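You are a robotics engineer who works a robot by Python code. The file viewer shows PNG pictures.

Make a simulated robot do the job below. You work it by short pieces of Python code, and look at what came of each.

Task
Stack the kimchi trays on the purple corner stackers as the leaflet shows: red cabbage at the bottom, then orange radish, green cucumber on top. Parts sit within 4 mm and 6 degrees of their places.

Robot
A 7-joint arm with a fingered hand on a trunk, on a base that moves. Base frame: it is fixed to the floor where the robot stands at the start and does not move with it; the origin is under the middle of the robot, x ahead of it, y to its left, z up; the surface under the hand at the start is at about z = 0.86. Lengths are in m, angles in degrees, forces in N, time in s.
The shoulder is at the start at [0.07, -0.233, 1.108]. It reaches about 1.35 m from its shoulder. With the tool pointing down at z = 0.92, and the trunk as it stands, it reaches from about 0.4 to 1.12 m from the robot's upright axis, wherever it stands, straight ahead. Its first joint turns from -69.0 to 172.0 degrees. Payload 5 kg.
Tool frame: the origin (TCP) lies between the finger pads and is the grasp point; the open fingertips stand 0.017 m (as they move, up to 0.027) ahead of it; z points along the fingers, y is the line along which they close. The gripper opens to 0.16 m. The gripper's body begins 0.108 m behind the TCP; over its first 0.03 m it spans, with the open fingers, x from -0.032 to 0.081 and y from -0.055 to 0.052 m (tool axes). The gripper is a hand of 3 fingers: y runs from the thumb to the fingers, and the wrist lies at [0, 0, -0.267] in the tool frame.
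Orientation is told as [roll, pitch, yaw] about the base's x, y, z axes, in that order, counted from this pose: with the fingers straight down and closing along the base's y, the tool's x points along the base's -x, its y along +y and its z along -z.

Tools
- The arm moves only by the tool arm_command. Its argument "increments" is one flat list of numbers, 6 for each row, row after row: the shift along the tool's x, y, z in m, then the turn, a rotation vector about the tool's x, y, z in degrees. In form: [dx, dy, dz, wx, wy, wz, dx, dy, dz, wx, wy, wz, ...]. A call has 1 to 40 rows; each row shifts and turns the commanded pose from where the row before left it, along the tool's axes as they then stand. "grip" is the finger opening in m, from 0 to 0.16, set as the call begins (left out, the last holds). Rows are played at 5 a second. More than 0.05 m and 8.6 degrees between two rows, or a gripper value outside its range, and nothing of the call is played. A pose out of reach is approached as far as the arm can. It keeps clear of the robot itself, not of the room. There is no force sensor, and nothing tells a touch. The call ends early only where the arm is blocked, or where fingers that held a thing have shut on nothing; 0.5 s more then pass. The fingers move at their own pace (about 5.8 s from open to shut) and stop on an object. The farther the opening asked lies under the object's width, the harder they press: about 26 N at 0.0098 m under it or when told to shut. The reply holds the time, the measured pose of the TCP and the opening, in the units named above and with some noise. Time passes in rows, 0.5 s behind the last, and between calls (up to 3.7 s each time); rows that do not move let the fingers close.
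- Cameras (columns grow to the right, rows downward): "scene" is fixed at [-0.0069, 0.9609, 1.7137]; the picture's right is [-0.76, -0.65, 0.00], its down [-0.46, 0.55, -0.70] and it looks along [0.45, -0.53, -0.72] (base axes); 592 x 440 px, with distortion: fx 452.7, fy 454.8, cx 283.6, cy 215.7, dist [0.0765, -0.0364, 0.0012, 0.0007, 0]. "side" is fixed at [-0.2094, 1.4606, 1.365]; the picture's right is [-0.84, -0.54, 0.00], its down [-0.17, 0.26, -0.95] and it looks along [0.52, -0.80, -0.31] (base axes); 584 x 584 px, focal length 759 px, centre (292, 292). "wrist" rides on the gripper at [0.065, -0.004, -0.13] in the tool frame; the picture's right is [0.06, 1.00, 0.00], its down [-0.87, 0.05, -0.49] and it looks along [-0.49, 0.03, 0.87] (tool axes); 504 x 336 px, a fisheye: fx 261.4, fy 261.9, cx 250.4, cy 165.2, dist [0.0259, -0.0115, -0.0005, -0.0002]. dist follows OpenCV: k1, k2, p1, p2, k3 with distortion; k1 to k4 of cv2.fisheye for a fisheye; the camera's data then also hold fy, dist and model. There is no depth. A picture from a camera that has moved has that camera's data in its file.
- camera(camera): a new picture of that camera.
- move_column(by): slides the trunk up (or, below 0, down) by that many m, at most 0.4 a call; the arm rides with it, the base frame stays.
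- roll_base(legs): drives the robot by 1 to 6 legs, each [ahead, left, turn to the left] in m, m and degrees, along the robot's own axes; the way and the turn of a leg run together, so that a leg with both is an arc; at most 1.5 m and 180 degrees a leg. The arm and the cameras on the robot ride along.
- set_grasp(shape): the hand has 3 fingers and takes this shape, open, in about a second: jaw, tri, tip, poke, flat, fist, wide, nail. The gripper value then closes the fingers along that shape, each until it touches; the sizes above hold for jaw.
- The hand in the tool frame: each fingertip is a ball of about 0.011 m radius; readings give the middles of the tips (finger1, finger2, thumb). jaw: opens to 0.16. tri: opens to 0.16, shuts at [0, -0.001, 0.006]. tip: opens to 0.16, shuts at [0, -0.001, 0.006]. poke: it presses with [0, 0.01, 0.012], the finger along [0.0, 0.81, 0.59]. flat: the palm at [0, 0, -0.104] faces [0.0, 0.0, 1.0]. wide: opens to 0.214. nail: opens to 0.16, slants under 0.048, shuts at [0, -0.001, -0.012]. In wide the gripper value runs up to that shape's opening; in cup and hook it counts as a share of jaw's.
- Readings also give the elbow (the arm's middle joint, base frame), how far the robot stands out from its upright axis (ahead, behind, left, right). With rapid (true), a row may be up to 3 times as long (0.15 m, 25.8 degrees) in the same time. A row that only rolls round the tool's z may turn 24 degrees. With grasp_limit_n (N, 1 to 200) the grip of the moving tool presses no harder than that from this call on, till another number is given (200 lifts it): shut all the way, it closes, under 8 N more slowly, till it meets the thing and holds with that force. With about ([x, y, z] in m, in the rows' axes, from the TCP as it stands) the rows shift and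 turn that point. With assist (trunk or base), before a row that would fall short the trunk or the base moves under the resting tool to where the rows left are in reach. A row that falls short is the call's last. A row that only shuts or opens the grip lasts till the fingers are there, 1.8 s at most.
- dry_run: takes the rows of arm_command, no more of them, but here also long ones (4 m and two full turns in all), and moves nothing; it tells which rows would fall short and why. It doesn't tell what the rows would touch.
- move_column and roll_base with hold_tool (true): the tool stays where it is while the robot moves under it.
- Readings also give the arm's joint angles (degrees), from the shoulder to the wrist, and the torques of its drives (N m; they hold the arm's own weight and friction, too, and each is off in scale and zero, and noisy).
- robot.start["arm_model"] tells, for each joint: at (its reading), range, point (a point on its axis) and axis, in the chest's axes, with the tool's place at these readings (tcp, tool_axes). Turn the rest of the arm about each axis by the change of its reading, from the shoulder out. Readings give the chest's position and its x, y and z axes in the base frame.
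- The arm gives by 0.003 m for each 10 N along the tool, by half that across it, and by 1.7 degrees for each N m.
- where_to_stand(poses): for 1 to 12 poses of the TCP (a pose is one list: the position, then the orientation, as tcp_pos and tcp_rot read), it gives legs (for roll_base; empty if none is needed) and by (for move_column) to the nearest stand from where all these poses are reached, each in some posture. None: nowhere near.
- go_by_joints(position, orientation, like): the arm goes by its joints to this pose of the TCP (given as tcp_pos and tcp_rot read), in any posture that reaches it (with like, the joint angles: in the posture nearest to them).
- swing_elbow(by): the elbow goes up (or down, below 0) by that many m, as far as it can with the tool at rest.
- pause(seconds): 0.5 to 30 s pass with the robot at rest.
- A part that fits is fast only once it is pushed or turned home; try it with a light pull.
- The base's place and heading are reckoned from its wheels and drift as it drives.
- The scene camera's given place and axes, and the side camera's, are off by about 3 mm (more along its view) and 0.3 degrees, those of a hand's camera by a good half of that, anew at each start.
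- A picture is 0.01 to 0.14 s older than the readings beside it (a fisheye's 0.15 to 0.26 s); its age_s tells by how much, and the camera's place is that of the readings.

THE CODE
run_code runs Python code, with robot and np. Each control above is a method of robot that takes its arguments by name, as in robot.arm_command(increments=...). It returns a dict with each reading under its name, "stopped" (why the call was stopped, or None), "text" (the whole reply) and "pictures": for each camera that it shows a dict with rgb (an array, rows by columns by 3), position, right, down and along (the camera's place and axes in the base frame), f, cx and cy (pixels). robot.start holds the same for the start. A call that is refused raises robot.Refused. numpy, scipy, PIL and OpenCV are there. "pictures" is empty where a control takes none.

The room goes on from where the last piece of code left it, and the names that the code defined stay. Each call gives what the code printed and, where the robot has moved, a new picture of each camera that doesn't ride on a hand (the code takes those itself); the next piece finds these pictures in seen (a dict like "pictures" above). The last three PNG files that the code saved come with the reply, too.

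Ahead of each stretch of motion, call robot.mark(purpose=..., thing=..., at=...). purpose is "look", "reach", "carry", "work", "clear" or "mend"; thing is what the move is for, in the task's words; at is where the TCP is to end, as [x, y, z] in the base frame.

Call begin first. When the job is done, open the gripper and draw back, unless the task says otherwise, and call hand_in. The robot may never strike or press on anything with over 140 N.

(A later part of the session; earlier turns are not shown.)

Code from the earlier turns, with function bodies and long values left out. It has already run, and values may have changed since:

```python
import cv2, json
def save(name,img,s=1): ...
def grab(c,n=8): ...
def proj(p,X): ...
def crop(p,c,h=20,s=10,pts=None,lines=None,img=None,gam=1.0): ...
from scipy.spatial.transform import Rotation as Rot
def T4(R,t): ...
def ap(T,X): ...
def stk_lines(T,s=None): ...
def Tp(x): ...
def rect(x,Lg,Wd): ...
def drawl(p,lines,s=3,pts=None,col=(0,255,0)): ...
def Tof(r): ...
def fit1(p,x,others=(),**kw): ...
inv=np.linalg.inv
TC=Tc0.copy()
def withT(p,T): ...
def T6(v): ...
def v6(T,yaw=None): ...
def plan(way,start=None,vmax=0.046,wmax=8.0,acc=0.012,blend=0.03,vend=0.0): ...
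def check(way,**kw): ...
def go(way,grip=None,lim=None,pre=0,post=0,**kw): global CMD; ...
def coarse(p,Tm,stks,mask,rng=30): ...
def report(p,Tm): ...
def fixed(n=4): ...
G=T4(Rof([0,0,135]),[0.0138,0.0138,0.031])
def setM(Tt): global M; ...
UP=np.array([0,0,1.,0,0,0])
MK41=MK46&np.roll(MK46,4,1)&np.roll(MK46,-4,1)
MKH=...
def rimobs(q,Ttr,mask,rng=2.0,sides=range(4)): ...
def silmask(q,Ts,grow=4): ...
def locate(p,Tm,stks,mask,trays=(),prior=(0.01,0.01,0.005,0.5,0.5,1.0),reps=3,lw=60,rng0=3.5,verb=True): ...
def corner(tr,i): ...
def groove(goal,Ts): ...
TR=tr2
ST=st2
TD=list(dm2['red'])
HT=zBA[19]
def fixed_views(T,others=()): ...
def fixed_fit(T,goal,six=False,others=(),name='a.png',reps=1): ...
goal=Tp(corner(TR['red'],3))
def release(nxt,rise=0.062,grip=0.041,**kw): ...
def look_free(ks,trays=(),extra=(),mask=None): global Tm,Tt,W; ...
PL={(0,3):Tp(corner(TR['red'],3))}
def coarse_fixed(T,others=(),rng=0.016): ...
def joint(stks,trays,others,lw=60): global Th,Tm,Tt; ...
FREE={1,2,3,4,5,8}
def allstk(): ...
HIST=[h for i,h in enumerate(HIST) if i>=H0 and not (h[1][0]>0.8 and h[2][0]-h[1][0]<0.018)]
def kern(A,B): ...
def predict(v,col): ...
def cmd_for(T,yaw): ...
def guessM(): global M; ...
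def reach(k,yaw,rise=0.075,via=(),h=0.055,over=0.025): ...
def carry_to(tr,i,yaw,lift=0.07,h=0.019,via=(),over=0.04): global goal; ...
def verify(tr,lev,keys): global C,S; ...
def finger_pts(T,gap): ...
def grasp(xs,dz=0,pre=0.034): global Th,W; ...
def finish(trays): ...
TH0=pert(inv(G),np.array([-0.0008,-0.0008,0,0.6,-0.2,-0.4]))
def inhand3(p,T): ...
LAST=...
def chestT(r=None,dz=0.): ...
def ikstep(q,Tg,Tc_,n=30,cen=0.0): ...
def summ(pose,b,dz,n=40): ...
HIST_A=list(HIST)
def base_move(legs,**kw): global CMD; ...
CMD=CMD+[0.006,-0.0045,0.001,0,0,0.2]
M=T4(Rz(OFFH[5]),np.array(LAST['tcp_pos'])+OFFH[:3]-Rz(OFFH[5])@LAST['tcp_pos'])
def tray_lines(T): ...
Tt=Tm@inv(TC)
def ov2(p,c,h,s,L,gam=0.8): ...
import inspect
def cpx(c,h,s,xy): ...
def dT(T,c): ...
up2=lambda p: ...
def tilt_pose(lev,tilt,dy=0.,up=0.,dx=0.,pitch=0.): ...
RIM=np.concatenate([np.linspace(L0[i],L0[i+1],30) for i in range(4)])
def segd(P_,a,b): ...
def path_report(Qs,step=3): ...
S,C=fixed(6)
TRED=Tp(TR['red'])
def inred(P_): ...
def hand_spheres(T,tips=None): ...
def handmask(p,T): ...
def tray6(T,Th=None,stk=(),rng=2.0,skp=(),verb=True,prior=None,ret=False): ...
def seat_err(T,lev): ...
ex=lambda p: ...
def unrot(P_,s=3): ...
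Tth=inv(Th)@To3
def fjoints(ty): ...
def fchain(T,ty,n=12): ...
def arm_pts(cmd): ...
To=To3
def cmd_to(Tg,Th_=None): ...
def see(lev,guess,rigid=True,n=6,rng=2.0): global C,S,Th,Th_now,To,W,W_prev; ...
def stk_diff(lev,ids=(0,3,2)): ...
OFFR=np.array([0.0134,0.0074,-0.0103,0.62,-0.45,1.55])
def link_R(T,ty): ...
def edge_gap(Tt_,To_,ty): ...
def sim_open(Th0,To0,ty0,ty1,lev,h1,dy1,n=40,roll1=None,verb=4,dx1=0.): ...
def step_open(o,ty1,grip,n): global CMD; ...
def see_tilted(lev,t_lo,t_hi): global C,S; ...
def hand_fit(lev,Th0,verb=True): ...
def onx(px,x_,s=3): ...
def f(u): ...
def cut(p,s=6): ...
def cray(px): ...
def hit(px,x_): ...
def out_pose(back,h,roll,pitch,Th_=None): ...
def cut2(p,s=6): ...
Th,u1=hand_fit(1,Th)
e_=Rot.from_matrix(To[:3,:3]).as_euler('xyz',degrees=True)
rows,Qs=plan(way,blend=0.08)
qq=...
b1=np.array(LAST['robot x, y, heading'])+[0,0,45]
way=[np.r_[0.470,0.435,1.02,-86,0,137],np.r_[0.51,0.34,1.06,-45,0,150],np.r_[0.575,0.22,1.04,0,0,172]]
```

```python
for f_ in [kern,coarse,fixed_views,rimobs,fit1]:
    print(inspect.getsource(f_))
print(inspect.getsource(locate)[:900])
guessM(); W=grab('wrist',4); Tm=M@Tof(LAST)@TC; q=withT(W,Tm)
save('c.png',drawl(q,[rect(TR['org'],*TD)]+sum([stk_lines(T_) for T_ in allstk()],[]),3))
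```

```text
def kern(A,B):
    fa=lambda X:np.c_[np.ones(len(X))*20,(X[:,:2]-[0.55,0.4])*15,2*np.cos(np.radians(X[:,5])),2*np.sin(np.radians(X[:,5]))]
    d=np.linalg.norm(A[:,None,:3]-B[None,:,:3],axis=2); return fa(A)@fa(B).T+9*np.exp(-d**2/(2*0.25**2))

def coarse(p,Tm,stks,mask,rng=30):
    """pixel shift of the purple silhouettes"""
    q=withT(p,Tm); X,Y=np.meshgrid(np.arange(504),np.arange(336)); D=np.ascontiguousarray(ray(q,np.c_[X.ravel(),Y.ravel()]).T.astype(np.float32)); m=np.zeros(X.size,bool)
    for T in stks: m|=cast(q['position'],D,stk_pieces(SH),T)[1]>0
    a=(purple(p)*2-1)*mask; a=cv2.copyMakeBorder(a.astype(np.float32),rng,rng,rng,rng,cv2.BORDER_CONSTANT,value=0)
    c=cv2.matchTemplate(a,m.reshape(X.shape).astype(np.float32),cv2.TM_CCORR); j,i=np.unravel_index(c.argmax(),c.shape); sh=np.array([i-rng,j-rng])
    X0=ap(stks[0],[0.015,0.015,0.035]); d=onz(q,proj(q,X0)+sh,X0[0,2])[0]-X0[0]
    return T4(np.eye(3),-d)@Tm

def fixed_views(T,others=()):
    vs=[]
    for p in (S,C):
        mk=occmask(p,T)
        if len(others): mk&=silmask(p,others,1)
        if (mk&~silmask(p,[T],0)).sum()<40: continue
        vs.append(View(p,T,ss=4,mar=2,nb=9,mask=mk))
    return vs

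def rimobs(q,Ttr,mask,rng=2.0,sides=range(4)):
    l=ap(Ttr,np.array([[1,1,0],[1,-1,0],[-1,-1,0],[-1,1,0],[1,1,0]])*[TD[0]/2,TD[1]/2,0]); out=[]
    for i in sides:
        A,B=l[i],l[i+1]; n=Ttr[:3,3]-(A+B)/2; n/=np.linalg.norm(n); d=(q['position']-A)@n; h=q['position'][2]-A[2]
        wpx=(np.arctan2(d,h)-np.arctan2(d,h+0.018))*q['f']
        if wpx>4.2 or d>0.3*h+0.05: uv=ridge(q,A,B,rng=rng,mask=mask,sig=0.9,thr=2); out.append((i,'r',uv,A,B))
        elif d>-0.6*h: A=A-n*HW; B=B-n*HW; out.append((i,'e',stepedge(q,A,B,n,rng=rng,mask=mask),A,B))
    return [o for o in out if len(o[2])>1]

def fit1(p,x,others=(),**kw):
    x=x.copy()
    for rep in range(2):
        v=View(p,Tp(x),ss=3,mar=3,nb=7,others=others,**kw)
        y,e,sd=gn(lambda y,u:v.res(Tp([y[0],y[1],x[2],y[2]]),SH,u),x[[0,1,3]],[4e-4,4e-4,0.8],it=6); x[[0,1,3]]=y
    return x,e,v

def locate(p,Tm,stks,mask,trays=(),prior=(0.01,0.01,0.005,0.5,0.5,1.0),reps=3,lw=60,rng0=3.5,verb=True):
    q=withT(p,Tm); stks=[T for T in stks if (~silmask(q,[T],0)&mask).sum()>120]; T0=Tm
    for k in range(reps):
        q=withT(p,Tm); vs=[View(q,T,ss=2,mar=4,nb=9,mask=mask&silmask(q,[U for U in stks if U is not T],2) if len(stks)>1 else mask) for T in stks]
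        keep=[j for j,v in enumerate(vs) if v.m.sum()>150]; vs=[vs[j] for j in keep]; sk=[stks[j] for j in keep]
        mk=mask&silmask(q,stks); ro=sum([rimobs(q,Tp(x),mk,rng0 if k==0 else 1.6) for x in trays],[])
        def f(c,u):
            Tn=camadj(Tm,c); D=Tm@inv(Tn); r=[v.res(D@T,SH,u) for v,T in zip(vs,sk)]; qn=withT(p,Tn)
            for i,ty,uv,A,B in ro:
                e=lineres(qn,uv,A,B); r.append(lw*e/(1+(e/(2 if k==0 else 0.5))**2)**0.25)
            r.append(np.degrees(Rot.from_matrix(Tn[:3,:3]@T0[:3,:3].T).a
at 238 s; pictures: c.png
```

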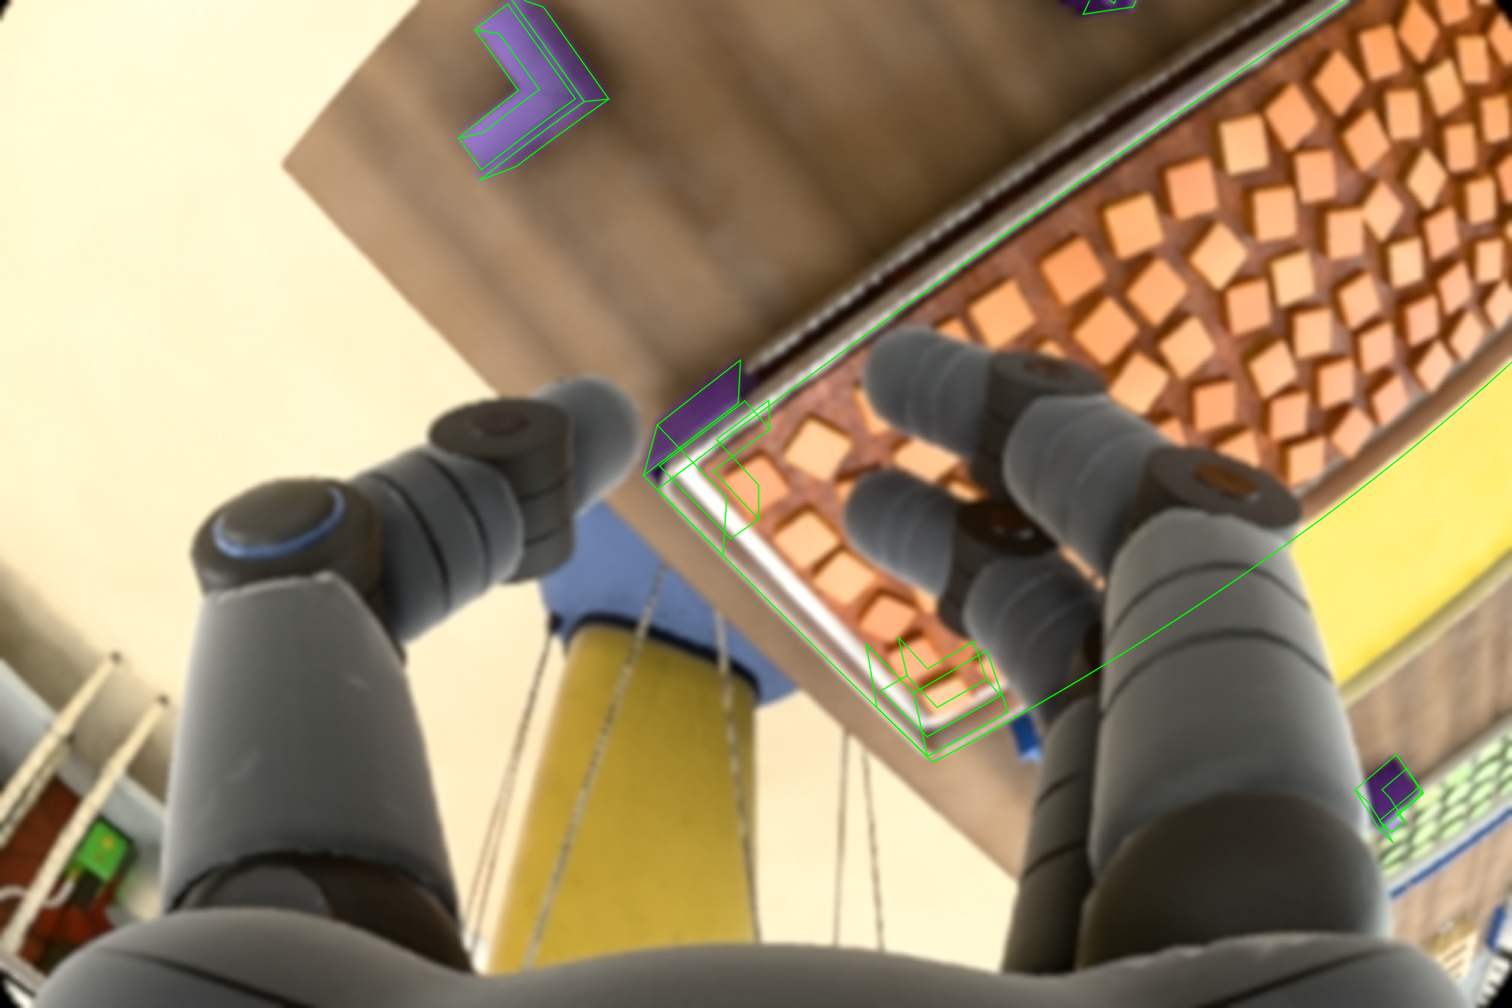

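```python
def stack_mask(q,top=None):
    top=TR['org'] if top is None else top; P_=np.vstack([ap(Tp(top),RIM*1.03),ap(TRED,RIM*1.03-[0,0,HT])]); m=np.ones(q['rgb'].shape[:2],np.uint8)
    ok=((P_-q['position'])@q['along'])/np.linalg.norm(P_-q['position'],axis=1)>0.15
    if ok.sum()>3: cv2.fillConvexPoly(m,cv2.convexHull(np.round(proj(q,P_[ok])).astype(np.int32)),0)
    return m>0
def marks(Tm_):
    q=withT(W,Tm_); sm=stack_mask(q)
    return [Tp(ST[k]) for k in FREE if not (~silmask(q,[Tp(ST[k])],3)&~sm).any()]+[PL[k] for k in PL if k[0]==1]
def look_held(trays,first=False,pic=True):
    global W,Th,Tm,Tt,S,C
    W=grab('wrist',4); S,C=fixed(); oth=allstk()
    T1,v=inhand3(W,TH0 if first else Th)
    if first or np.linalg.norm(ap(T1,[.014,.014,.04])-ap(Th,[.014,.014,.04]))>0.0015: Th=T1
    Tm=M@Tof(LAST)@TC; lm=marks(Tm)
    if first: Tm=T4(np.eye(3),coarse_fixed(Tm@inv(TC)@Th,oth,rng=0.009))@Tm
    T0=Tm@inv(TC)@Th; Tf=fixed_fit(T0,goal,others=oth,name=None,reps=2); Tm=T4(np.eye(3),Tf[:3,3]-T0[:3,3])@Tm
    if first:
        Tm,e,sd,vs=locate(W,Tm,lm,MKH&silmask(withT(W,TC),[Th]),trays,rng0=5,prior=(0.004,0.004,0.002,0.2,0.2,0.4)); print('wrist only',end=' '); groove(goal,Tm@inv(TC)@Th)
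    joint(lm,trays,oth); setM(Tt); print('JOINT',end=' '); groove(goal,Tt@Th)
    if pic:
        q=withT(W,Tm); a=drawl(q,[rect(x,*TD) for x in trays]+sum([stk_lines(T) for T in lm+[Tt@Th]],[]),3); X=ap(Tt@Th,[.015,.015,.02])
        b=np.hstack([crop(p,proj(p,X)[0],27,7,lines=ls,gam=0.7) for p in (S,C) for ls in (None,stk_lines(Tt@Th))])
        save('c.png',np.vstack([a[150:800],b]))
Tm,e,sd,vs=locate(W,Tm,[Tp(ST[3])],MK41,[TR['org']]); Tt=report(W,Tm); print('predicted',np.round(predict(v6(Tt,CMD[5]),1)*[1e3,1e3,1e3,1,1,1],1))
print('fingers at S1, nearest y to stack',np.round(inred(finger_pts(Tp(ST[1])@G,0.041))[:,1].min()-11-TD[1]*500,1))
tg=cmd_for(Tp(ST[1])@G,243)
go([tg+0.09*UP,tg+0.055*UP],post=1); guessM()
xs=look_free([1,3],[TR['org']])
```

```text
rims [(1, 'r', 13, -0.05, 0.09), (2, 'r', 18, 0.01, 0.07), (3, 'e', 43, -0.0, 0.13)] stackers 1
tool in map [  0.4836   0.7358   1.0349  -0.7678  -0.0848 216.5556] map-reading [13.3  -6.53 -6.92 -0.56  0.03 -0.27] rotvec [ 0.4661  0.3074 -0.2741]
predicted [15.2 -5.3 -8.3  0.   0.  -0.4]
fingers at S1, nearest y to stack 9.6
10 rows t 240.6 stop None tcp [  0.6507   0.7325   0.9461  -0.2      0.     242.9   ] err mm/deg [-9.15 -3.72  1.93 -0.2   0.   -0.25] gap 0.0403
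  q [90.3, -6.5, -121.9, 65.5, -60.4, 12.8, -154.5] tq [59.26, -1.25, 14.9, -4.92, -0.21, 0.06, -0.26] elbow [0.5326, 0.3643, 1.5014] trunk [-0.911, 0.029]
  tips [[0.0157, 0.0313, 0.006], [-0.0147, 0.031, 0.0065], [0.0004, -0.032, 0.0048]]
rims [(0, 'r', 14, 0.01, 0.09)] stackers 2
tool in map [  0.6708   0.7246   0.9358  -0.302   -0.0149 242.7198] map-reading [16.41 -8.98 -9.98 -0.06  0.01 -0.07] rotvec [ 0.0343  0.0509 -0.0745]
map - tcp reading [ 20.14  -7.88 -10.26  -0.1   -0.01  -0.18]
target refit [-0.12 -0.14  0.   -0.19] 2.603122013941384
at 241 s; pictures: scene, side, c.png
```

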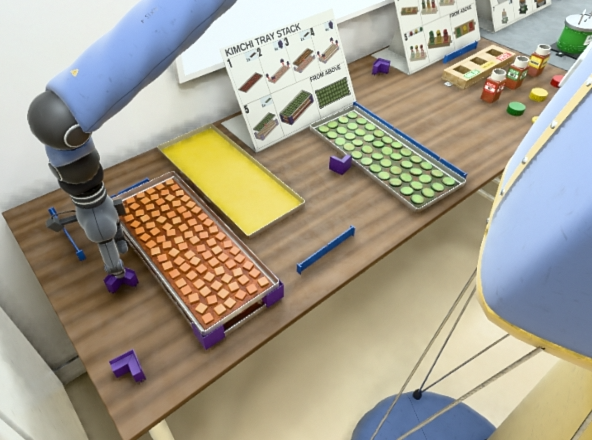

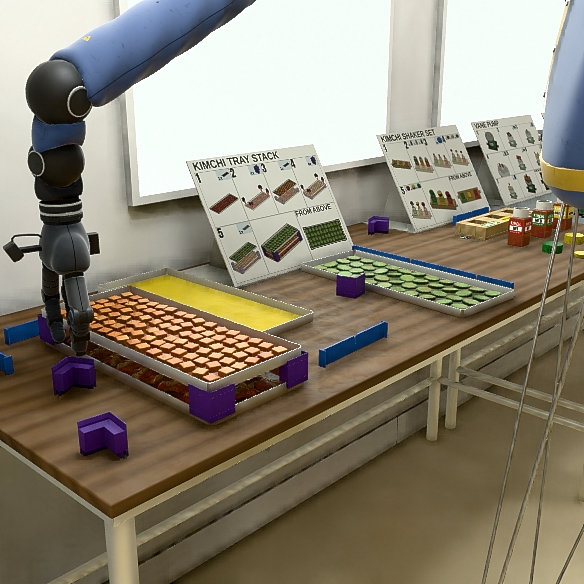

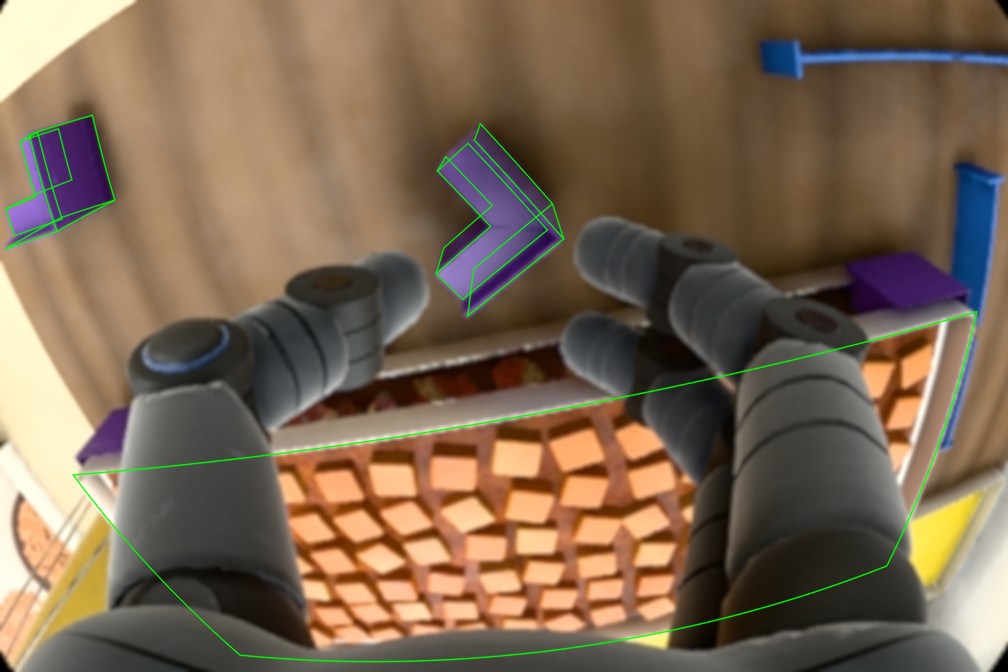

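```python
CMD=CMD+np.r_[-0.0063,-0.0044,0,0,0,0]; HIST[-1]=(CMD.copy(),)+HIST[-1][1:]
ORG=TR['org']
if grasp(xs):
    FREE.discard(1); carry_to(ORG,1,214,lift=0.105,over=0.035); look_held([ORG],first=True)
```

```text
6 rows t 242.3 stop None tcp [  0.6575   0.7381   0.8893  -0.3      0.     242.9   ] err mm/deg [-1.25  0.61  1.3  -0.3   0.   -0.3 ] gap 0.0343
  q [86.0, -8.9, -124.5, 59.1, -58.1, 13.0, -156.8] tq [58.12, -1.71, 14.09, -4.97, -0.15, -0.02, -0.24] elbow [0.5179, 0.3843, 1.4635] trunk [-0.911, 0.029]
  tips [[0.0151, 0.0277, 0.006], [-0.0151, 0.0272, 0.0061], [-0.0006, -0.0282, 0.0032]]
t 243.4 stop None tcp [  0.6577   0.7381   0.8894  -0.2      0.     242.9   ] err mm/deg [-1.05  0.61  1.4  -0.2   0.   -0.3 ] gap 0.0196
  q [86.0, -8.8, -124.5, 59.1, -58.1, 13.0, -156.8] tq [59.48, -2.13, 11.82, -5.09, 0.05, -0.1, -0.18] elbow [0.5201, 0.3852, 1.4611] trunk [-0.911, 0.029]
  tips [[0.0147, 0.018, 0.0055], [-0.0152, 0.0185, 0.0054], [0.0001, -0.0208, 0.0039]]
in hand: centre shift mm [-0.64 -0.86  0.81] turn [-0.27  2.21 -0.8 ] [2.92 2.92 2.92]
held True
15 rows t 246.8 stop None tcp [  0.7994   0.4663   0.967   -0.2     -0.1    214.4   ] err mm/deg [-1.76  0.36  0.57 -0.2  -0.1  -0.11] gap 0.0156
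  q [92.4, 16.1, -121.4, 71.1, -61.2, 11.5, -143.8] tq [62.69, -1.14, 15.46, -3.78, -0.17, -0.22, -0.18] elbow [0.5768, 0.1497, 1.5224] trunk [-0.911, 0.029]
  tips [[0.0148, 0.0181, 0.0061], [-0.0151, 0.0183, 0.007], [0.0, -0.0207, 0.0045]]
in hand: centre shift mm [-0.5   0.01 -1.32] turn [ 0.6  -0.2  -0.58] 4.0
coarse shift [ 2.  -5.   2.5]
fixed cams: shift mm [1.93 2.83 0.76] sd [0.1  0.14 0.07] ['side', 'scene']
groove error mm: corner [-2.16 -0.12 18.13] arm x end [-0.55 18.31] arm y end [-1.74 18.7 ] turn [ 0.81 -0.27 -0.6 ]
rims [(0, 'e', 18, 0.01, 0.24), (2, 'r', 10, 0.01, 0.1), (3, 'r', 15, -0.02, 0.05)] stackers 0
wrist only groove error mm: corner [-3.17  1.02 17.98] arm x end [ 0.59 18.17] arm y end [-2.76 18.55] turn [ 0.8  -0.28 -0.59]
joint rims [(0, 'e', 17, 0.01), (2, 'r', 10, 0.06), (3, 'r', 15, -0.02)] stackers 0 fixed 2
in hand: centre shift mm [-0.   -0.09 -0.67] turn [ 1.28 -1.04 -0.99] 
map - tcp reading [ 18.32 -13.68  -8.3    0.01  -0.06   0.06]
JOINT groove error mm: corner [-1.5   0.97 17.99] arm x end [ 0.42 18.73] arm y end [-0.97 19.09] turn [ 1.53 -1.05 -0.76]
at 247 s; pictures: scene, side, a.png, c.png
```

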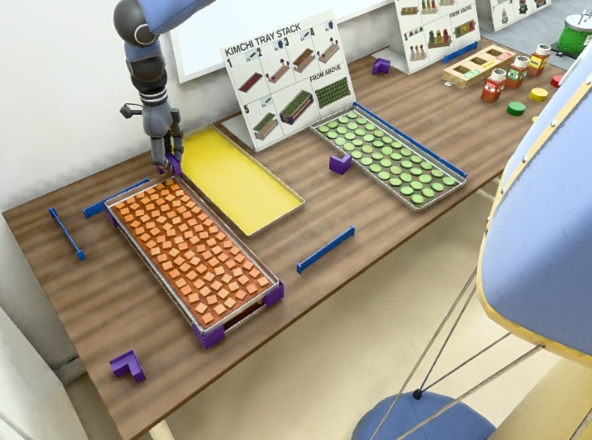

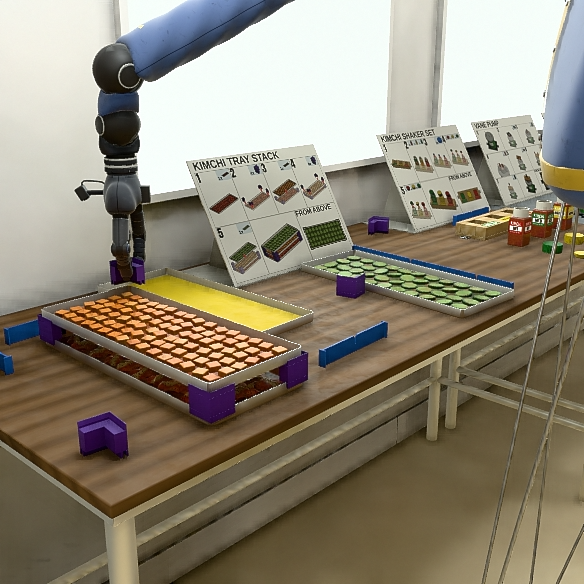

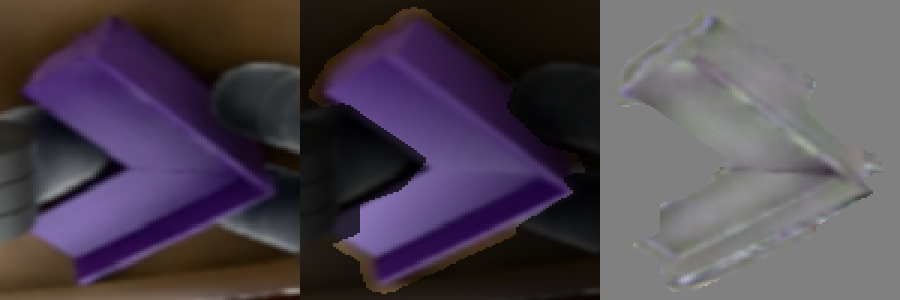

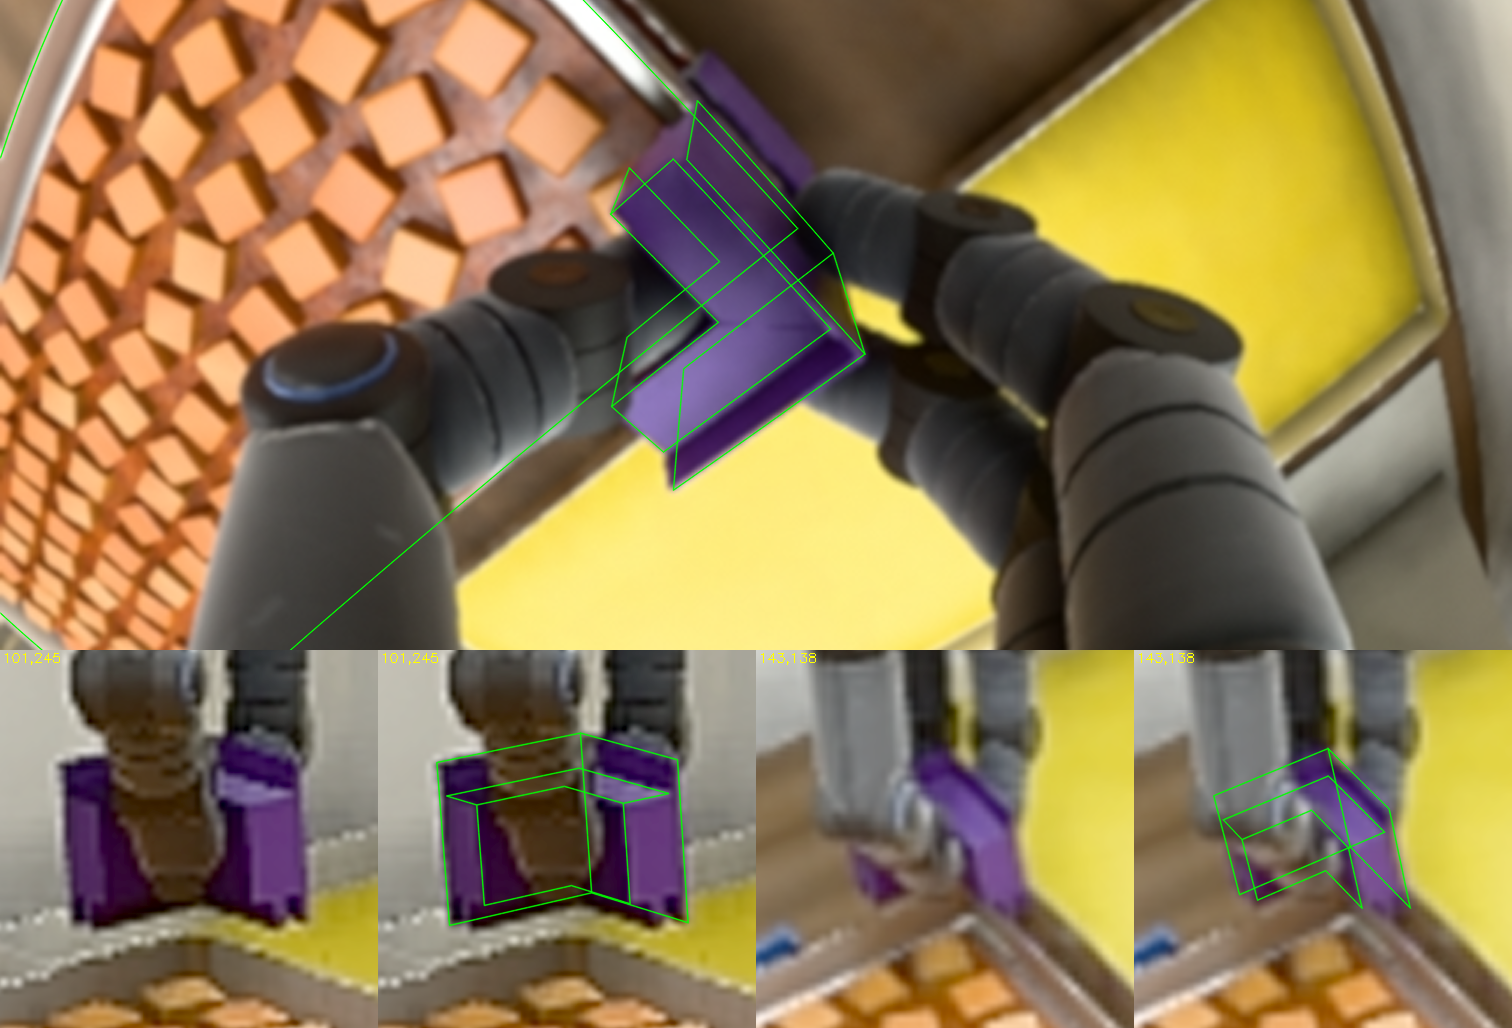

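```python
ok=finish([ORG]); print(ok)
```

```text
move [ 0.36  2.28 -7.37  1.83  0.    0.76]
5 rows t 247.9 stop None tcp [  0.7993   0.468    0.9593   1.8      0.1    215.    ] err mm/deg [-2.22 -0.22  0.24 -0.03  0.1  -0.27] gap 0.0156
  q [92.1, 15.0, -122.2, 70.7, -61.3, 10.2, -143.7] tq [62.69, 0.14, 14.14, -4.45, -0.2, -0.07, -0.22] elbow [0.5741, 0.1596, 1.5203] trunk [-0.911, 0.029]
  tips [[0.0148, 0.0181, 0.0061], [-0.0151, 0.0183, 0.007], [0.0, -0.0207, 0.0045]]
in hand: centre shift mm [-0.18  0.02 -1.1 ] turn [ 1.28 -1.04 -0.86] 3.91
fixed cams: shift mm [ 0.08 -0.02 -0.09] sd [0.1  0.15 0.1 ] ['side', 'scene']
groove error mm: corner [ 0.43  0.01 10.52] arm x end [-0.5  10.41] arm y end [ 0.94 10.47] turn [-0.07  0.15 -0.72]
joint rims [(0, 'e', 18, 0.05), (1, 'r', 6, -0.08), (2, 'r', 9, 0.2), (3, 'r', 12, -0.06)] stackers 0 fixed 2
in hand: centre shift mm [-0.34  0.38 -1.85] turn [ 1.84 -1.42 -0.97] 
map - tcp reading [ 19.51 -12.44  -7.34  -0.18  -0.24  -0.31]
JOINT groove error mm: corner [ 0.71  0.35 10.31] arm x end [-0.01 10.43] arm y end [ 1.07 10.87] turn [ 0.79 -0.18 -0.51]
5 rows t 249.0 stop None tcp [  0.7993   0.4674   0.9506   1.7      0.     215.    ] err mm/deg [-2.06 -0.15 -1.43 -0.13  0.   -0.27] gap 0.0157
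  q [91.6, 14.9, -122.3, 70.2, -61.0, 10.1, -144.0] tq [63.64, 0.82, 14.76, -5.09, -0.27, -0.39, -0.29] elbow [0.5741, 0.1629, 1.5166] trunk [-0.911, 0.029]
  tips [[0.0148, 0.0181, 0.0061], [-0.0149, 0.0163, 0.0065], [-0.0001, -0.0198, 0.0056]]
in hand: centre shift mm [-0.64  0.62 -1.92] turn [ 1.84 -1.43 -0.66] 4.01
fixed cams: shift mm [0.1  0.12 0.16] sd [0.13 0.19 0.1 ] ['side', 'scene']
groove error mm: corner [0.56 0.71 3.15] arm x end [0.21 3.31] arm y end [1.06 3.6 ] turn [ 0.63 -0.23 -0.7 ]
joint rims [(0, 'e', 19, 0.03), (1, 'r', 6, 0.0), (2, 'r', 7, 0.11), (3, 'r', 9, -0.06)] stackers 0 fixed 2
in hand: centre shift mm [-0.2   0.37 -1.53] turn [ 2.28 -1.48 -0.59] 
map - tcp reading [ 19.38 -12.27  -6.26  -0.08  -0.13  -0.26]
JOINT groove error mm: corner [0.5  0.5  2.93] arm x end [0.44 3.1 ] arm y end [0.56 3.8 ] turn [ 1.23 -0.24 -0.08]
4 rows t 250.0 stop None tcp [  0.7986   0.468    0.9481   1.7      0.     215.    ] err mm/deg [-3.01  0.88  1.85 -0.13  0.   -0.27] gap 0.015
  q [91.3, 14.7, -122.4, 69.7, -60.8, 10.1, -144.1] tq [59.37, -0.37, 13.03, -6.62, 0.16, -0.47, -0.23] elbow [0.575, 0.1609, 1.5121] trunk [-0.911, 0.029]
  tips [[0.0148, 0.0181, 0.0061], [-0.0149, 0.0163, 0.0065], [-0.0001, -0.0198, 0.0056]]
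in hand: centre shift mm [-0.74  1.22 -2.09] turn [ 2.28 -1.47 -0.77] 3.81
fixed cams: shift mm [ 0.14  0.2  -0.  ] sd [0.17 0.23 0.1 ] ['side', 'scene']
groove error mm: corner [ 1.27  1.5  -0.  ] arm x end [1.27 0.19] arm y end [1.49 0.76] turn [ 1.07 -0.28 -0.32]
joint rims [(0, 'e', 19, 0.05), (1, 'r', 6, 0.1), (2, 'r', 7, -0.02)] stackers 0 fixed 2
in hand: centre shift mm [-0.41  0.98 -1.54] turn [ 2.03 -1.43 -0.57] 
map - tcp reading [ 20.55 -12.45  -6.93   0.01   0.03  -0.19]
JOINT groove error mm: corner [ 0.81  0.52 -0.2 ] arm x end [ 0.52 -0.03] arm y end [0.8  0.36] turn [ 0.79 -0.24  0.01]
True
at 250 s; pictures: scene, side, c.png
```

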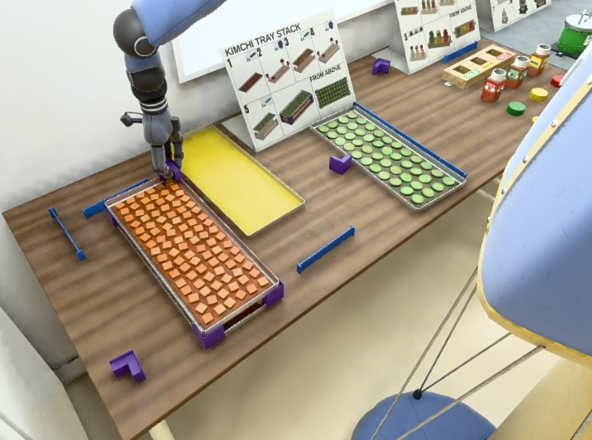

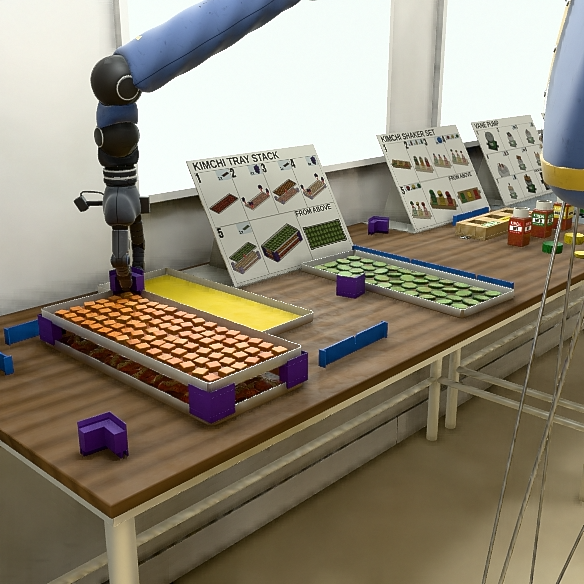

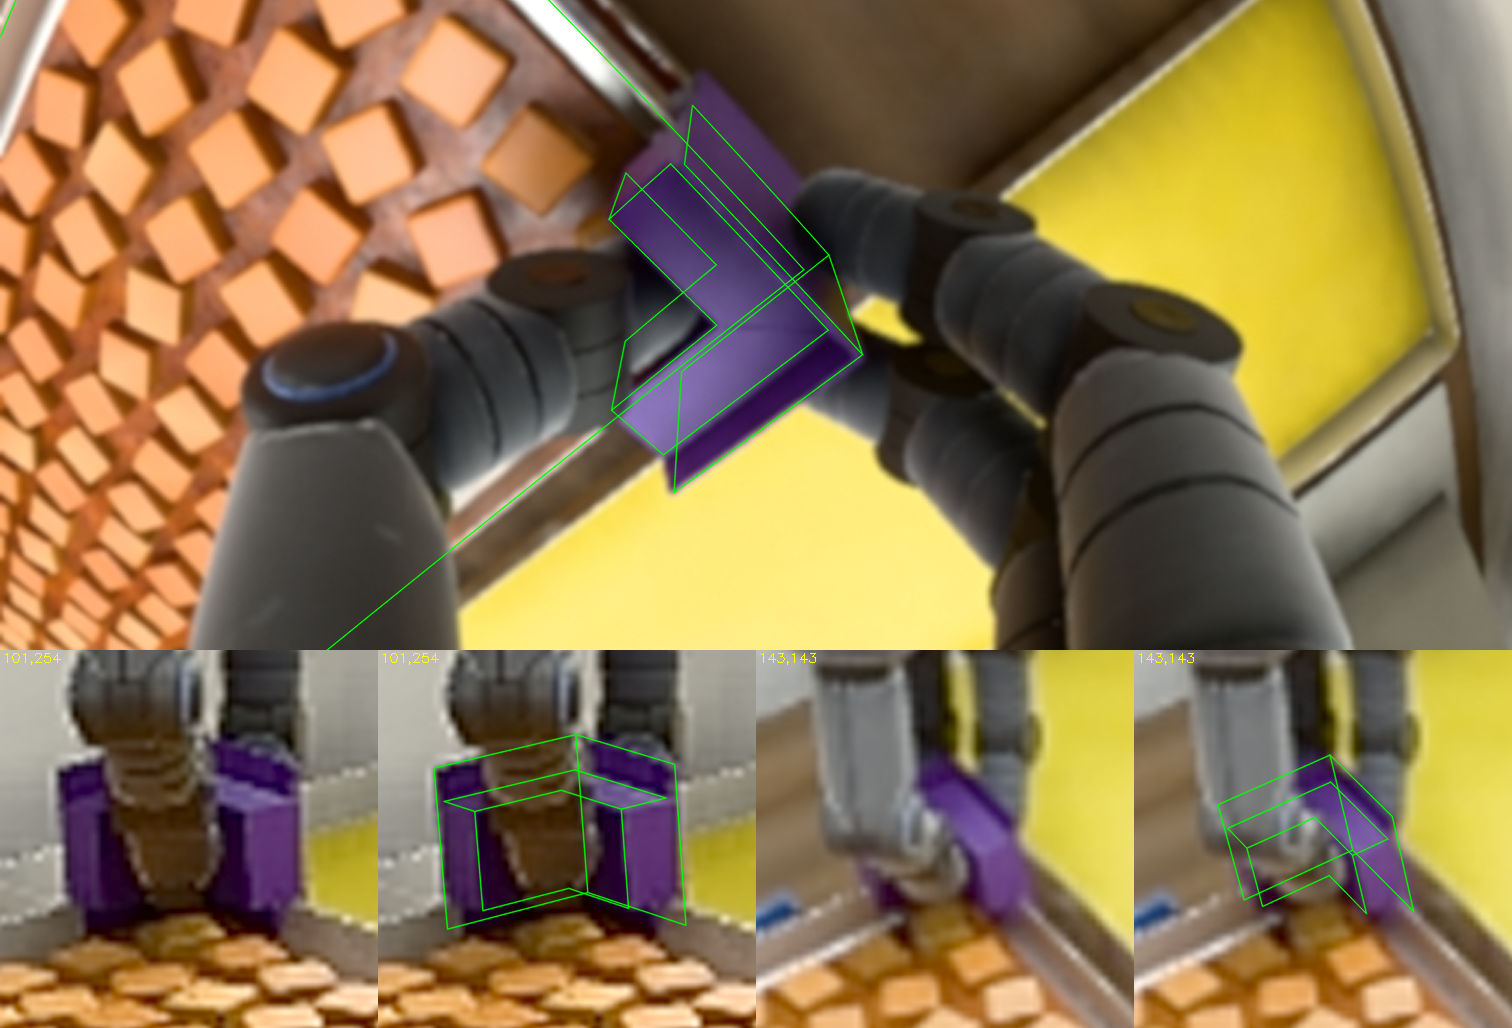

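```python
release(None); PL[(1,1)]=goal
reach(3,207,rise=0.07,over=0.035)
xs=look_free([3],[ORG]); verify(ORG,1,[1])
```

```text
4 rows t 251.8 stop None tcp [  0.8005   0.4668   0.9491   1.8      0.1    215.    ] err mm/deg [-1.11 -0.32  0.35 -0.03  0.1  -0.27] gap 0.0406
  q [91.4, 14.8, -122.4, 69.8, -60.9, 10.1, -144.1] tq [60.84, -0.25, 13.88, -4.76, -0.13, -0.1, -0.3] elbow [0.575, 0.1634, 1.5128] trunk [-0.911, 0.029]
  tips [[0.0142, 0.0303, 0.0059], [-0.0152, 0.0306, 0.0075], [0.0001, -0.0324, 0.0053]]
18 rows t 256.4 stop None tcp [  0.475    0.8458   0.946   -0.3     -0.3    207.3   ] err mm/deg [ 1.14  2.04  3.69 -0.3  -0.3  -0.53] gap 0.0407
  q [85.1, -15.4, -112.3, 69.4, -68.5, 2.9, -107.9] tq [52.79, -2.76, 16.76, -1.82, -0.08, 0.08, -0.3] elbow [0.487, 0.4454, 1.4604] trunk [-0.911, 0.029]
  tips [[0.0142, 0.0303, 0.0059], [-0.0152, 0.0306, 0.0075], [0.0001, -0.0324, 0.0053]]
rims [(1, 'r', 7, 0.06, 0.16)] stackers 1
tool in map [  0.4896   0.8415   0.935   -0.1397  -0.3732 207.0691] map-reading [ 14.15  -3.38 -10.53   0.21  -0.04  -0.18] rotvec [-0.2075 -0.0641 -0.1752]
map - tcp reading [ 14.55  -4.27 -10.98   0.16  -0.07  -0.23]
target refit [-0.05 -0.06  0.    0.05] 2.2682661493210396
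corner 1 fixed cams: shift mm [ 0.13 -0.01 -0.03] sd [0.12 0.14 0.08] ['side', 'scene']
groove error mm: corner [ 0.31 -0.05 -0.24] arm x end [-0.08 -0.33] arm y end [ 0.35 -0.23] turn [ 0.02  0.11 -0.05]
at 256 s; pictures: scene, side, c.png, b.png
```

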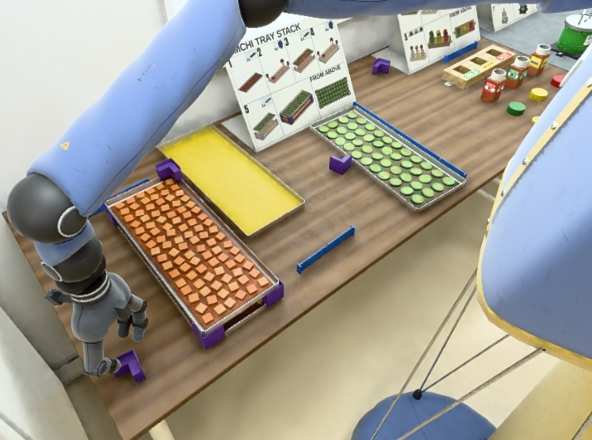

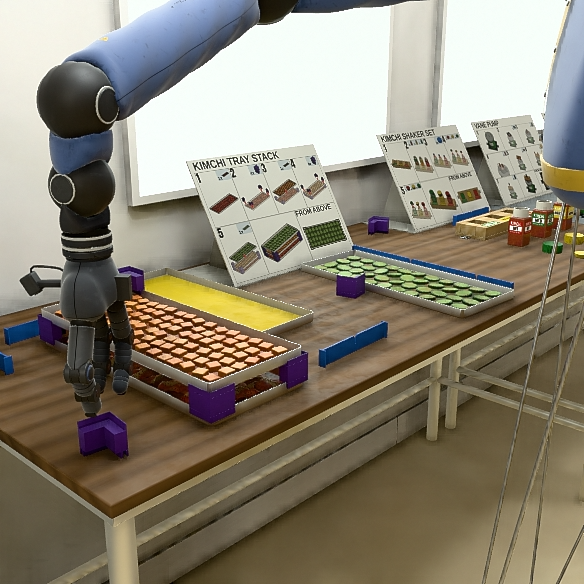

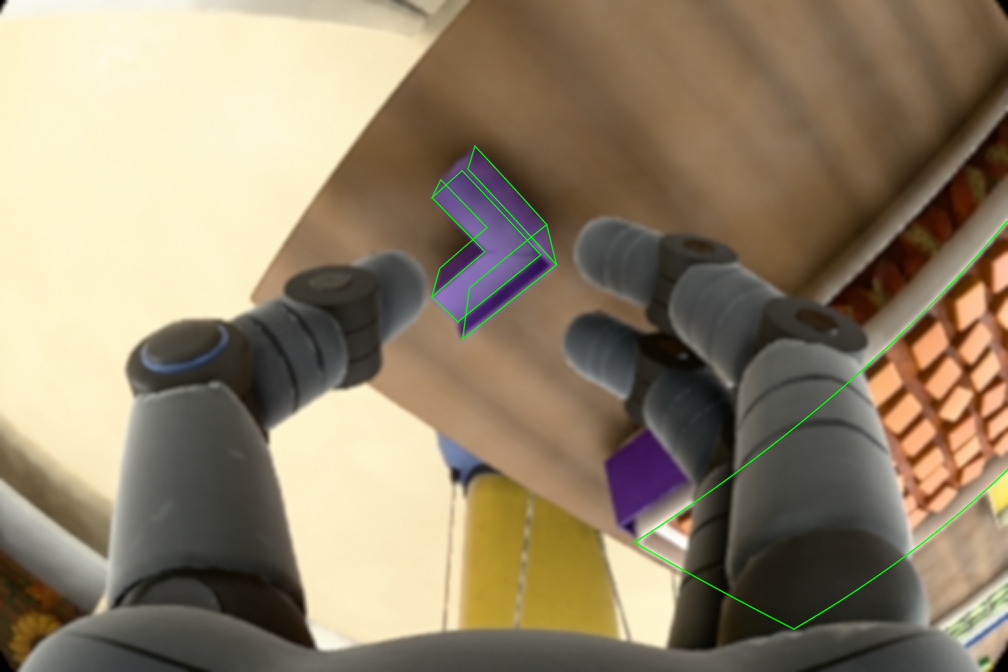

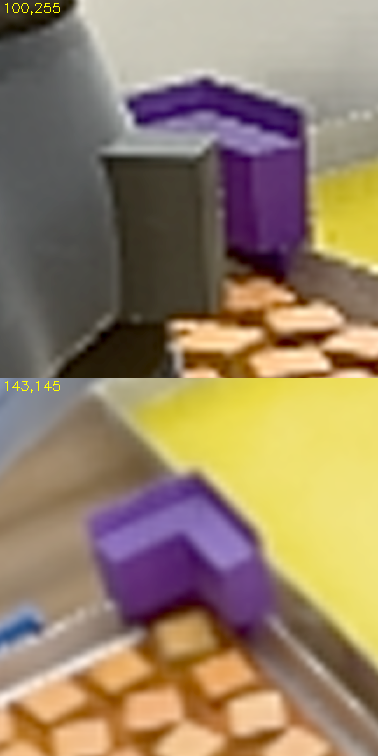

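```python
if grasp(xs):
    FREE.discard(3); carry_to(ORG,2,124,lift=0.10,over=0.035); look_held([ORG],first=True)
```

```text
6 rows t 258.0 stop None tcp [  0.4704   0.8439   0.8888  -0.3     -0.3    207.9   ] err mm/deg [-1.52  1.84  1.84 -0.3  -0.3  -0.26] gap 0.0332
  q [81.4, -16.5, -115.2, 65.9, -65.7, 1.6, -110.2] tq [52.42, -3.52, 15.93, -1.7, 0.1, -0.01, -0.26] elbow [0.4765, 0.4528, 1.4264] trunk [-0.911, 0.029]
  tips [[0.015, 0.0262, 0.0058], [-0.015, 0.0273, 0.0059], [0.0003, -0.0288, 0.0053]]
t 259.3 stop None tcp [  0.4706   0.8436   0.8888  -0.3     -0.3    207.9   ] err mm/deg [-1.32  1.54  1.84 -0.3  -0.3  -0.26] gap 0.0185
  q [81.4, -16.5, -115.2, 65.9, -65.7, 1.6, -110.2] tq [52.2, -5.29, 15.95, -1.55, -0.08, 0.11, -0.05] elbow [0.4761, 0.4517, 1.4242] trunk [-0.911, 0.029]
  tips [[0.015, 0.019, 0.0059], [-0.0152, 0.0188, 0.0064], [-0.0007, -0.0199, 0.004]]
in hand: centre shift mm [-2.59  0.4  -2.92] turn [-0.27  3.6   0.95] [2.99 2.98 2.98]
held True
19 rows t 263.4 stop None tcp [  0.3705   0.5451   0.9706   0.      -0.1    124.1   ] err mm/deg [-0.94  0.43  1.73  0.   -0.1  -0.35] gap 0.017
  q [87.9, 10.5, -113.8, 118.0, -69.4, -13.1, -5.3] tq [49.8, 0.15, 16.51, 1.73, -0.17, 0.14, -0.05] elbow [0.5707, 0.2076, 1.4896] trunk [-0.911, 0.029]
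  tips [[0.015, 0.019, 0.0059], [-0.015, 0.0183, 0.0059], [0.0012, -0.0185, 0.0038]]
in hand: centre shift mm [-1.02 -1.26  0.19] turn [ 0.6  -0.2  -0.07] 3.67
coarse shift [ 3.  -3.5  0. ]
fixed cams: shift mm [-0.23  0.16  0.1 ] sd [0.14 0.14 0.09] ['side', 'scene']
groove error mm: corner [ 0.14 -1.3  23.26] arm x end [-1.63 23.35] arm y end [ 0.47 23.73] turn [ 0.67 -0.13 -0.46]
rims [(1, 'e', 17, -0.0, 0.06), (2, 'r', 2, 0.0, 0.0), (3, 'r', 15, 0.0, 0.07)] stackers 0
wrist only groove error mm: corner [-1.06  2.12 21.33] arm x end [ 1.78 21.42] arm y end [-0.73 21.75] turn [ 0.58 -0.13 -0.47]
joint rims [(1, 'e', 17, -0.09), (3, 'r', 16, -0.14)] stackers 0 fixed 2
in hand: centre shift mm [-0.14 -1.96  2.18] turn [ 0.62 -1.46 -0.36] 
map - tcp reading [ 9.99 -4.68 -8.73  0.28  0.05 -0.03]
JOINT groove error mm: corner [-1.19  0.99 24.15] arm x end [ 0.61 25.02] arm y end [-0.82 24.47] turn [ 0.45 -1.23 -0.52]
at 263 s; pictures: scene, side, a.png, c.png
```

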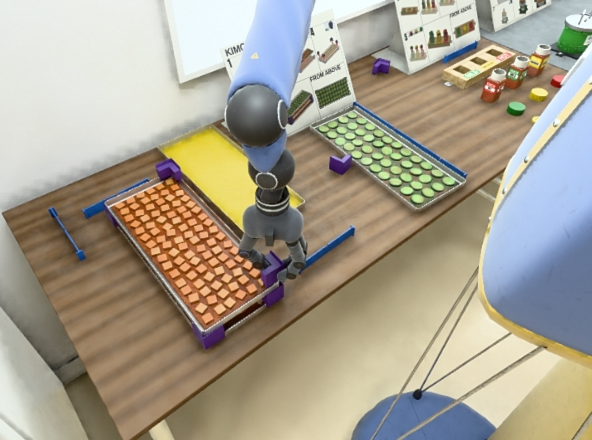

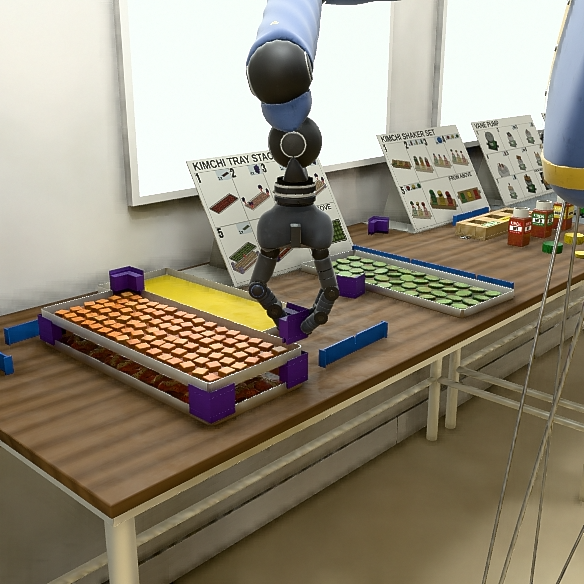

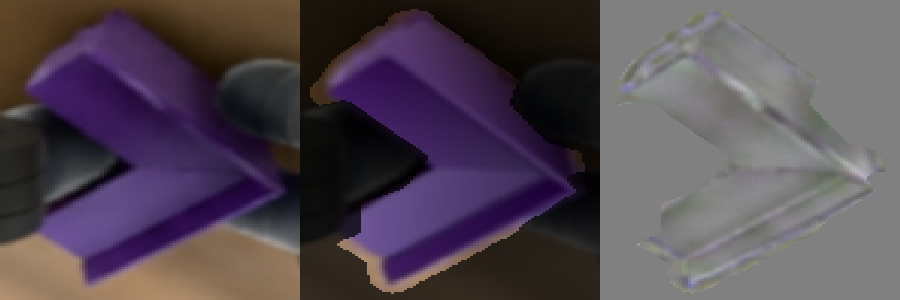

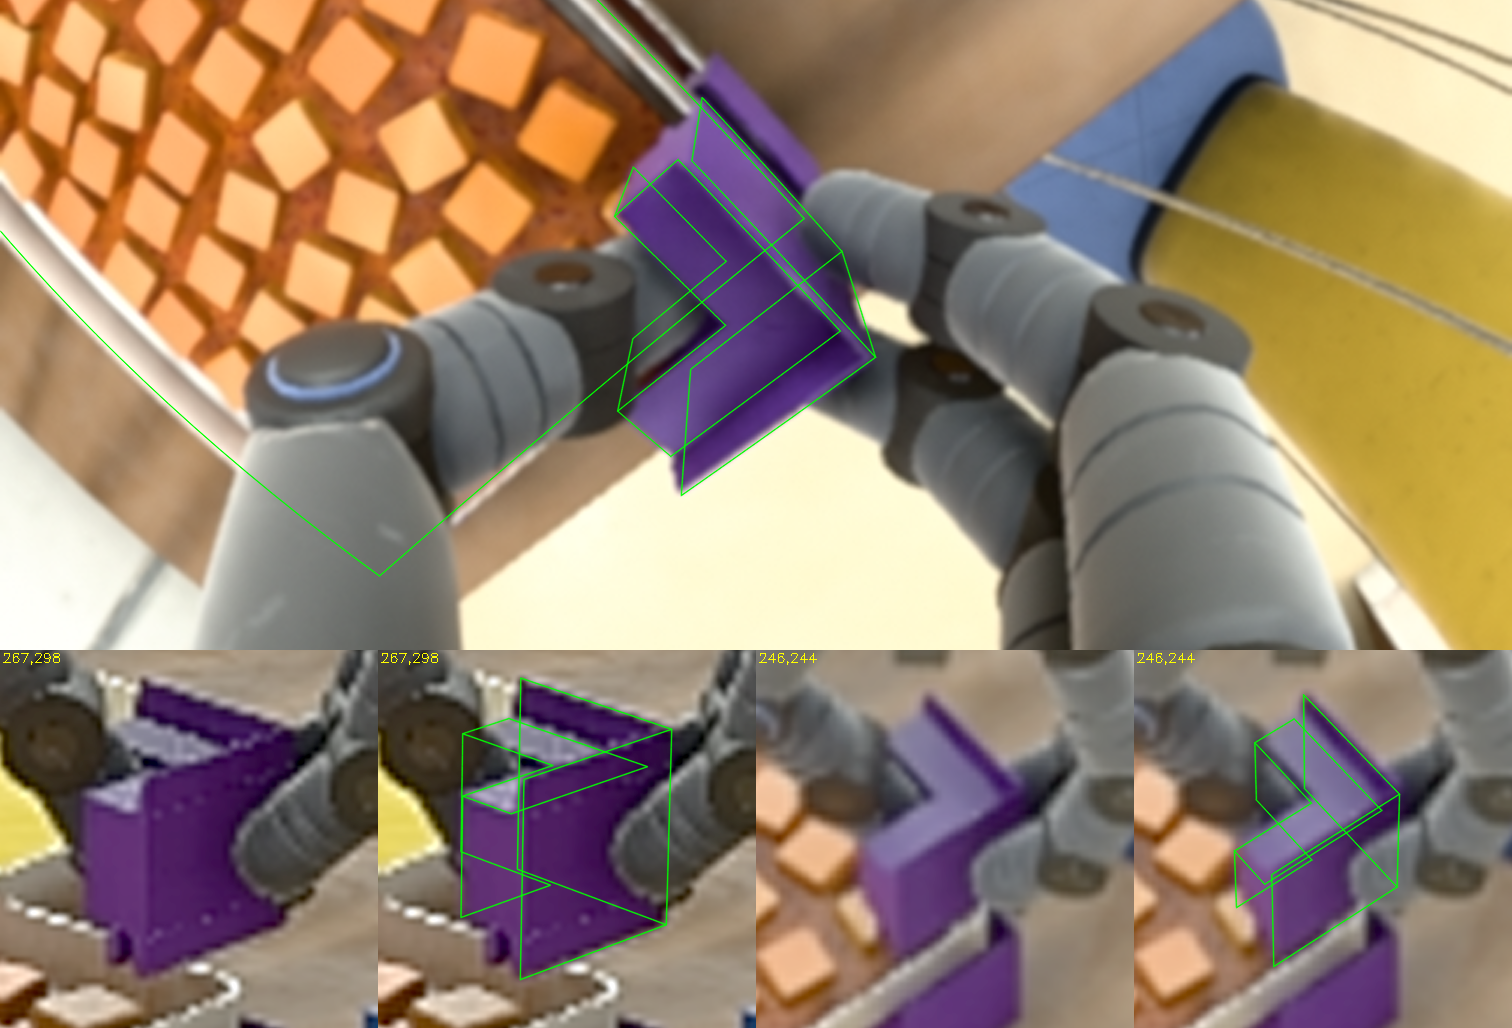

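```python
Tf=fixed_fit(Tt@Th,goal,six=True,others=allstk(),name='b.png',reps=3)
Th1,v=inhand3(W,TH0); Tm1=M@Tof(LAST)@TC; Tm1=T4(np.eye(3),ap(Tf,[.014,.014,.03])[0]-ap(Tm1@inv(TC)@Th1,[.014,.014,.03])[0])@Tm1
q=withT(W,Tm1); c_=proj(q,ap(Tp(ORG),[[-0.15,-TD[1]/2,0]]))[0]
save('c.png',np.hstack([crop(q,c_,40,10),crop(q,c_,40,10,lines=tray_lines(Tp(ORG))+[rect(TR['red'],*TD)])]))
```

```text
fixed cams: shift mm [ 0.03 -0.03 -0.01] sd [0.14 0.14 0.1 ] ['side', 'scene']
groove error mm: corner [-0.33 -0.15 23.42] arm x end [-0.46 24.1 ] arm y end [-0.03 24.57] turn [ 1.62 -0.97 -0.43]
in hand: centre shift mm [-1.02 -1.26  0.19] turn [ 0.6  -0.2  -0.07] 3.67
at 263 s; pictures: b.png, c.png
```

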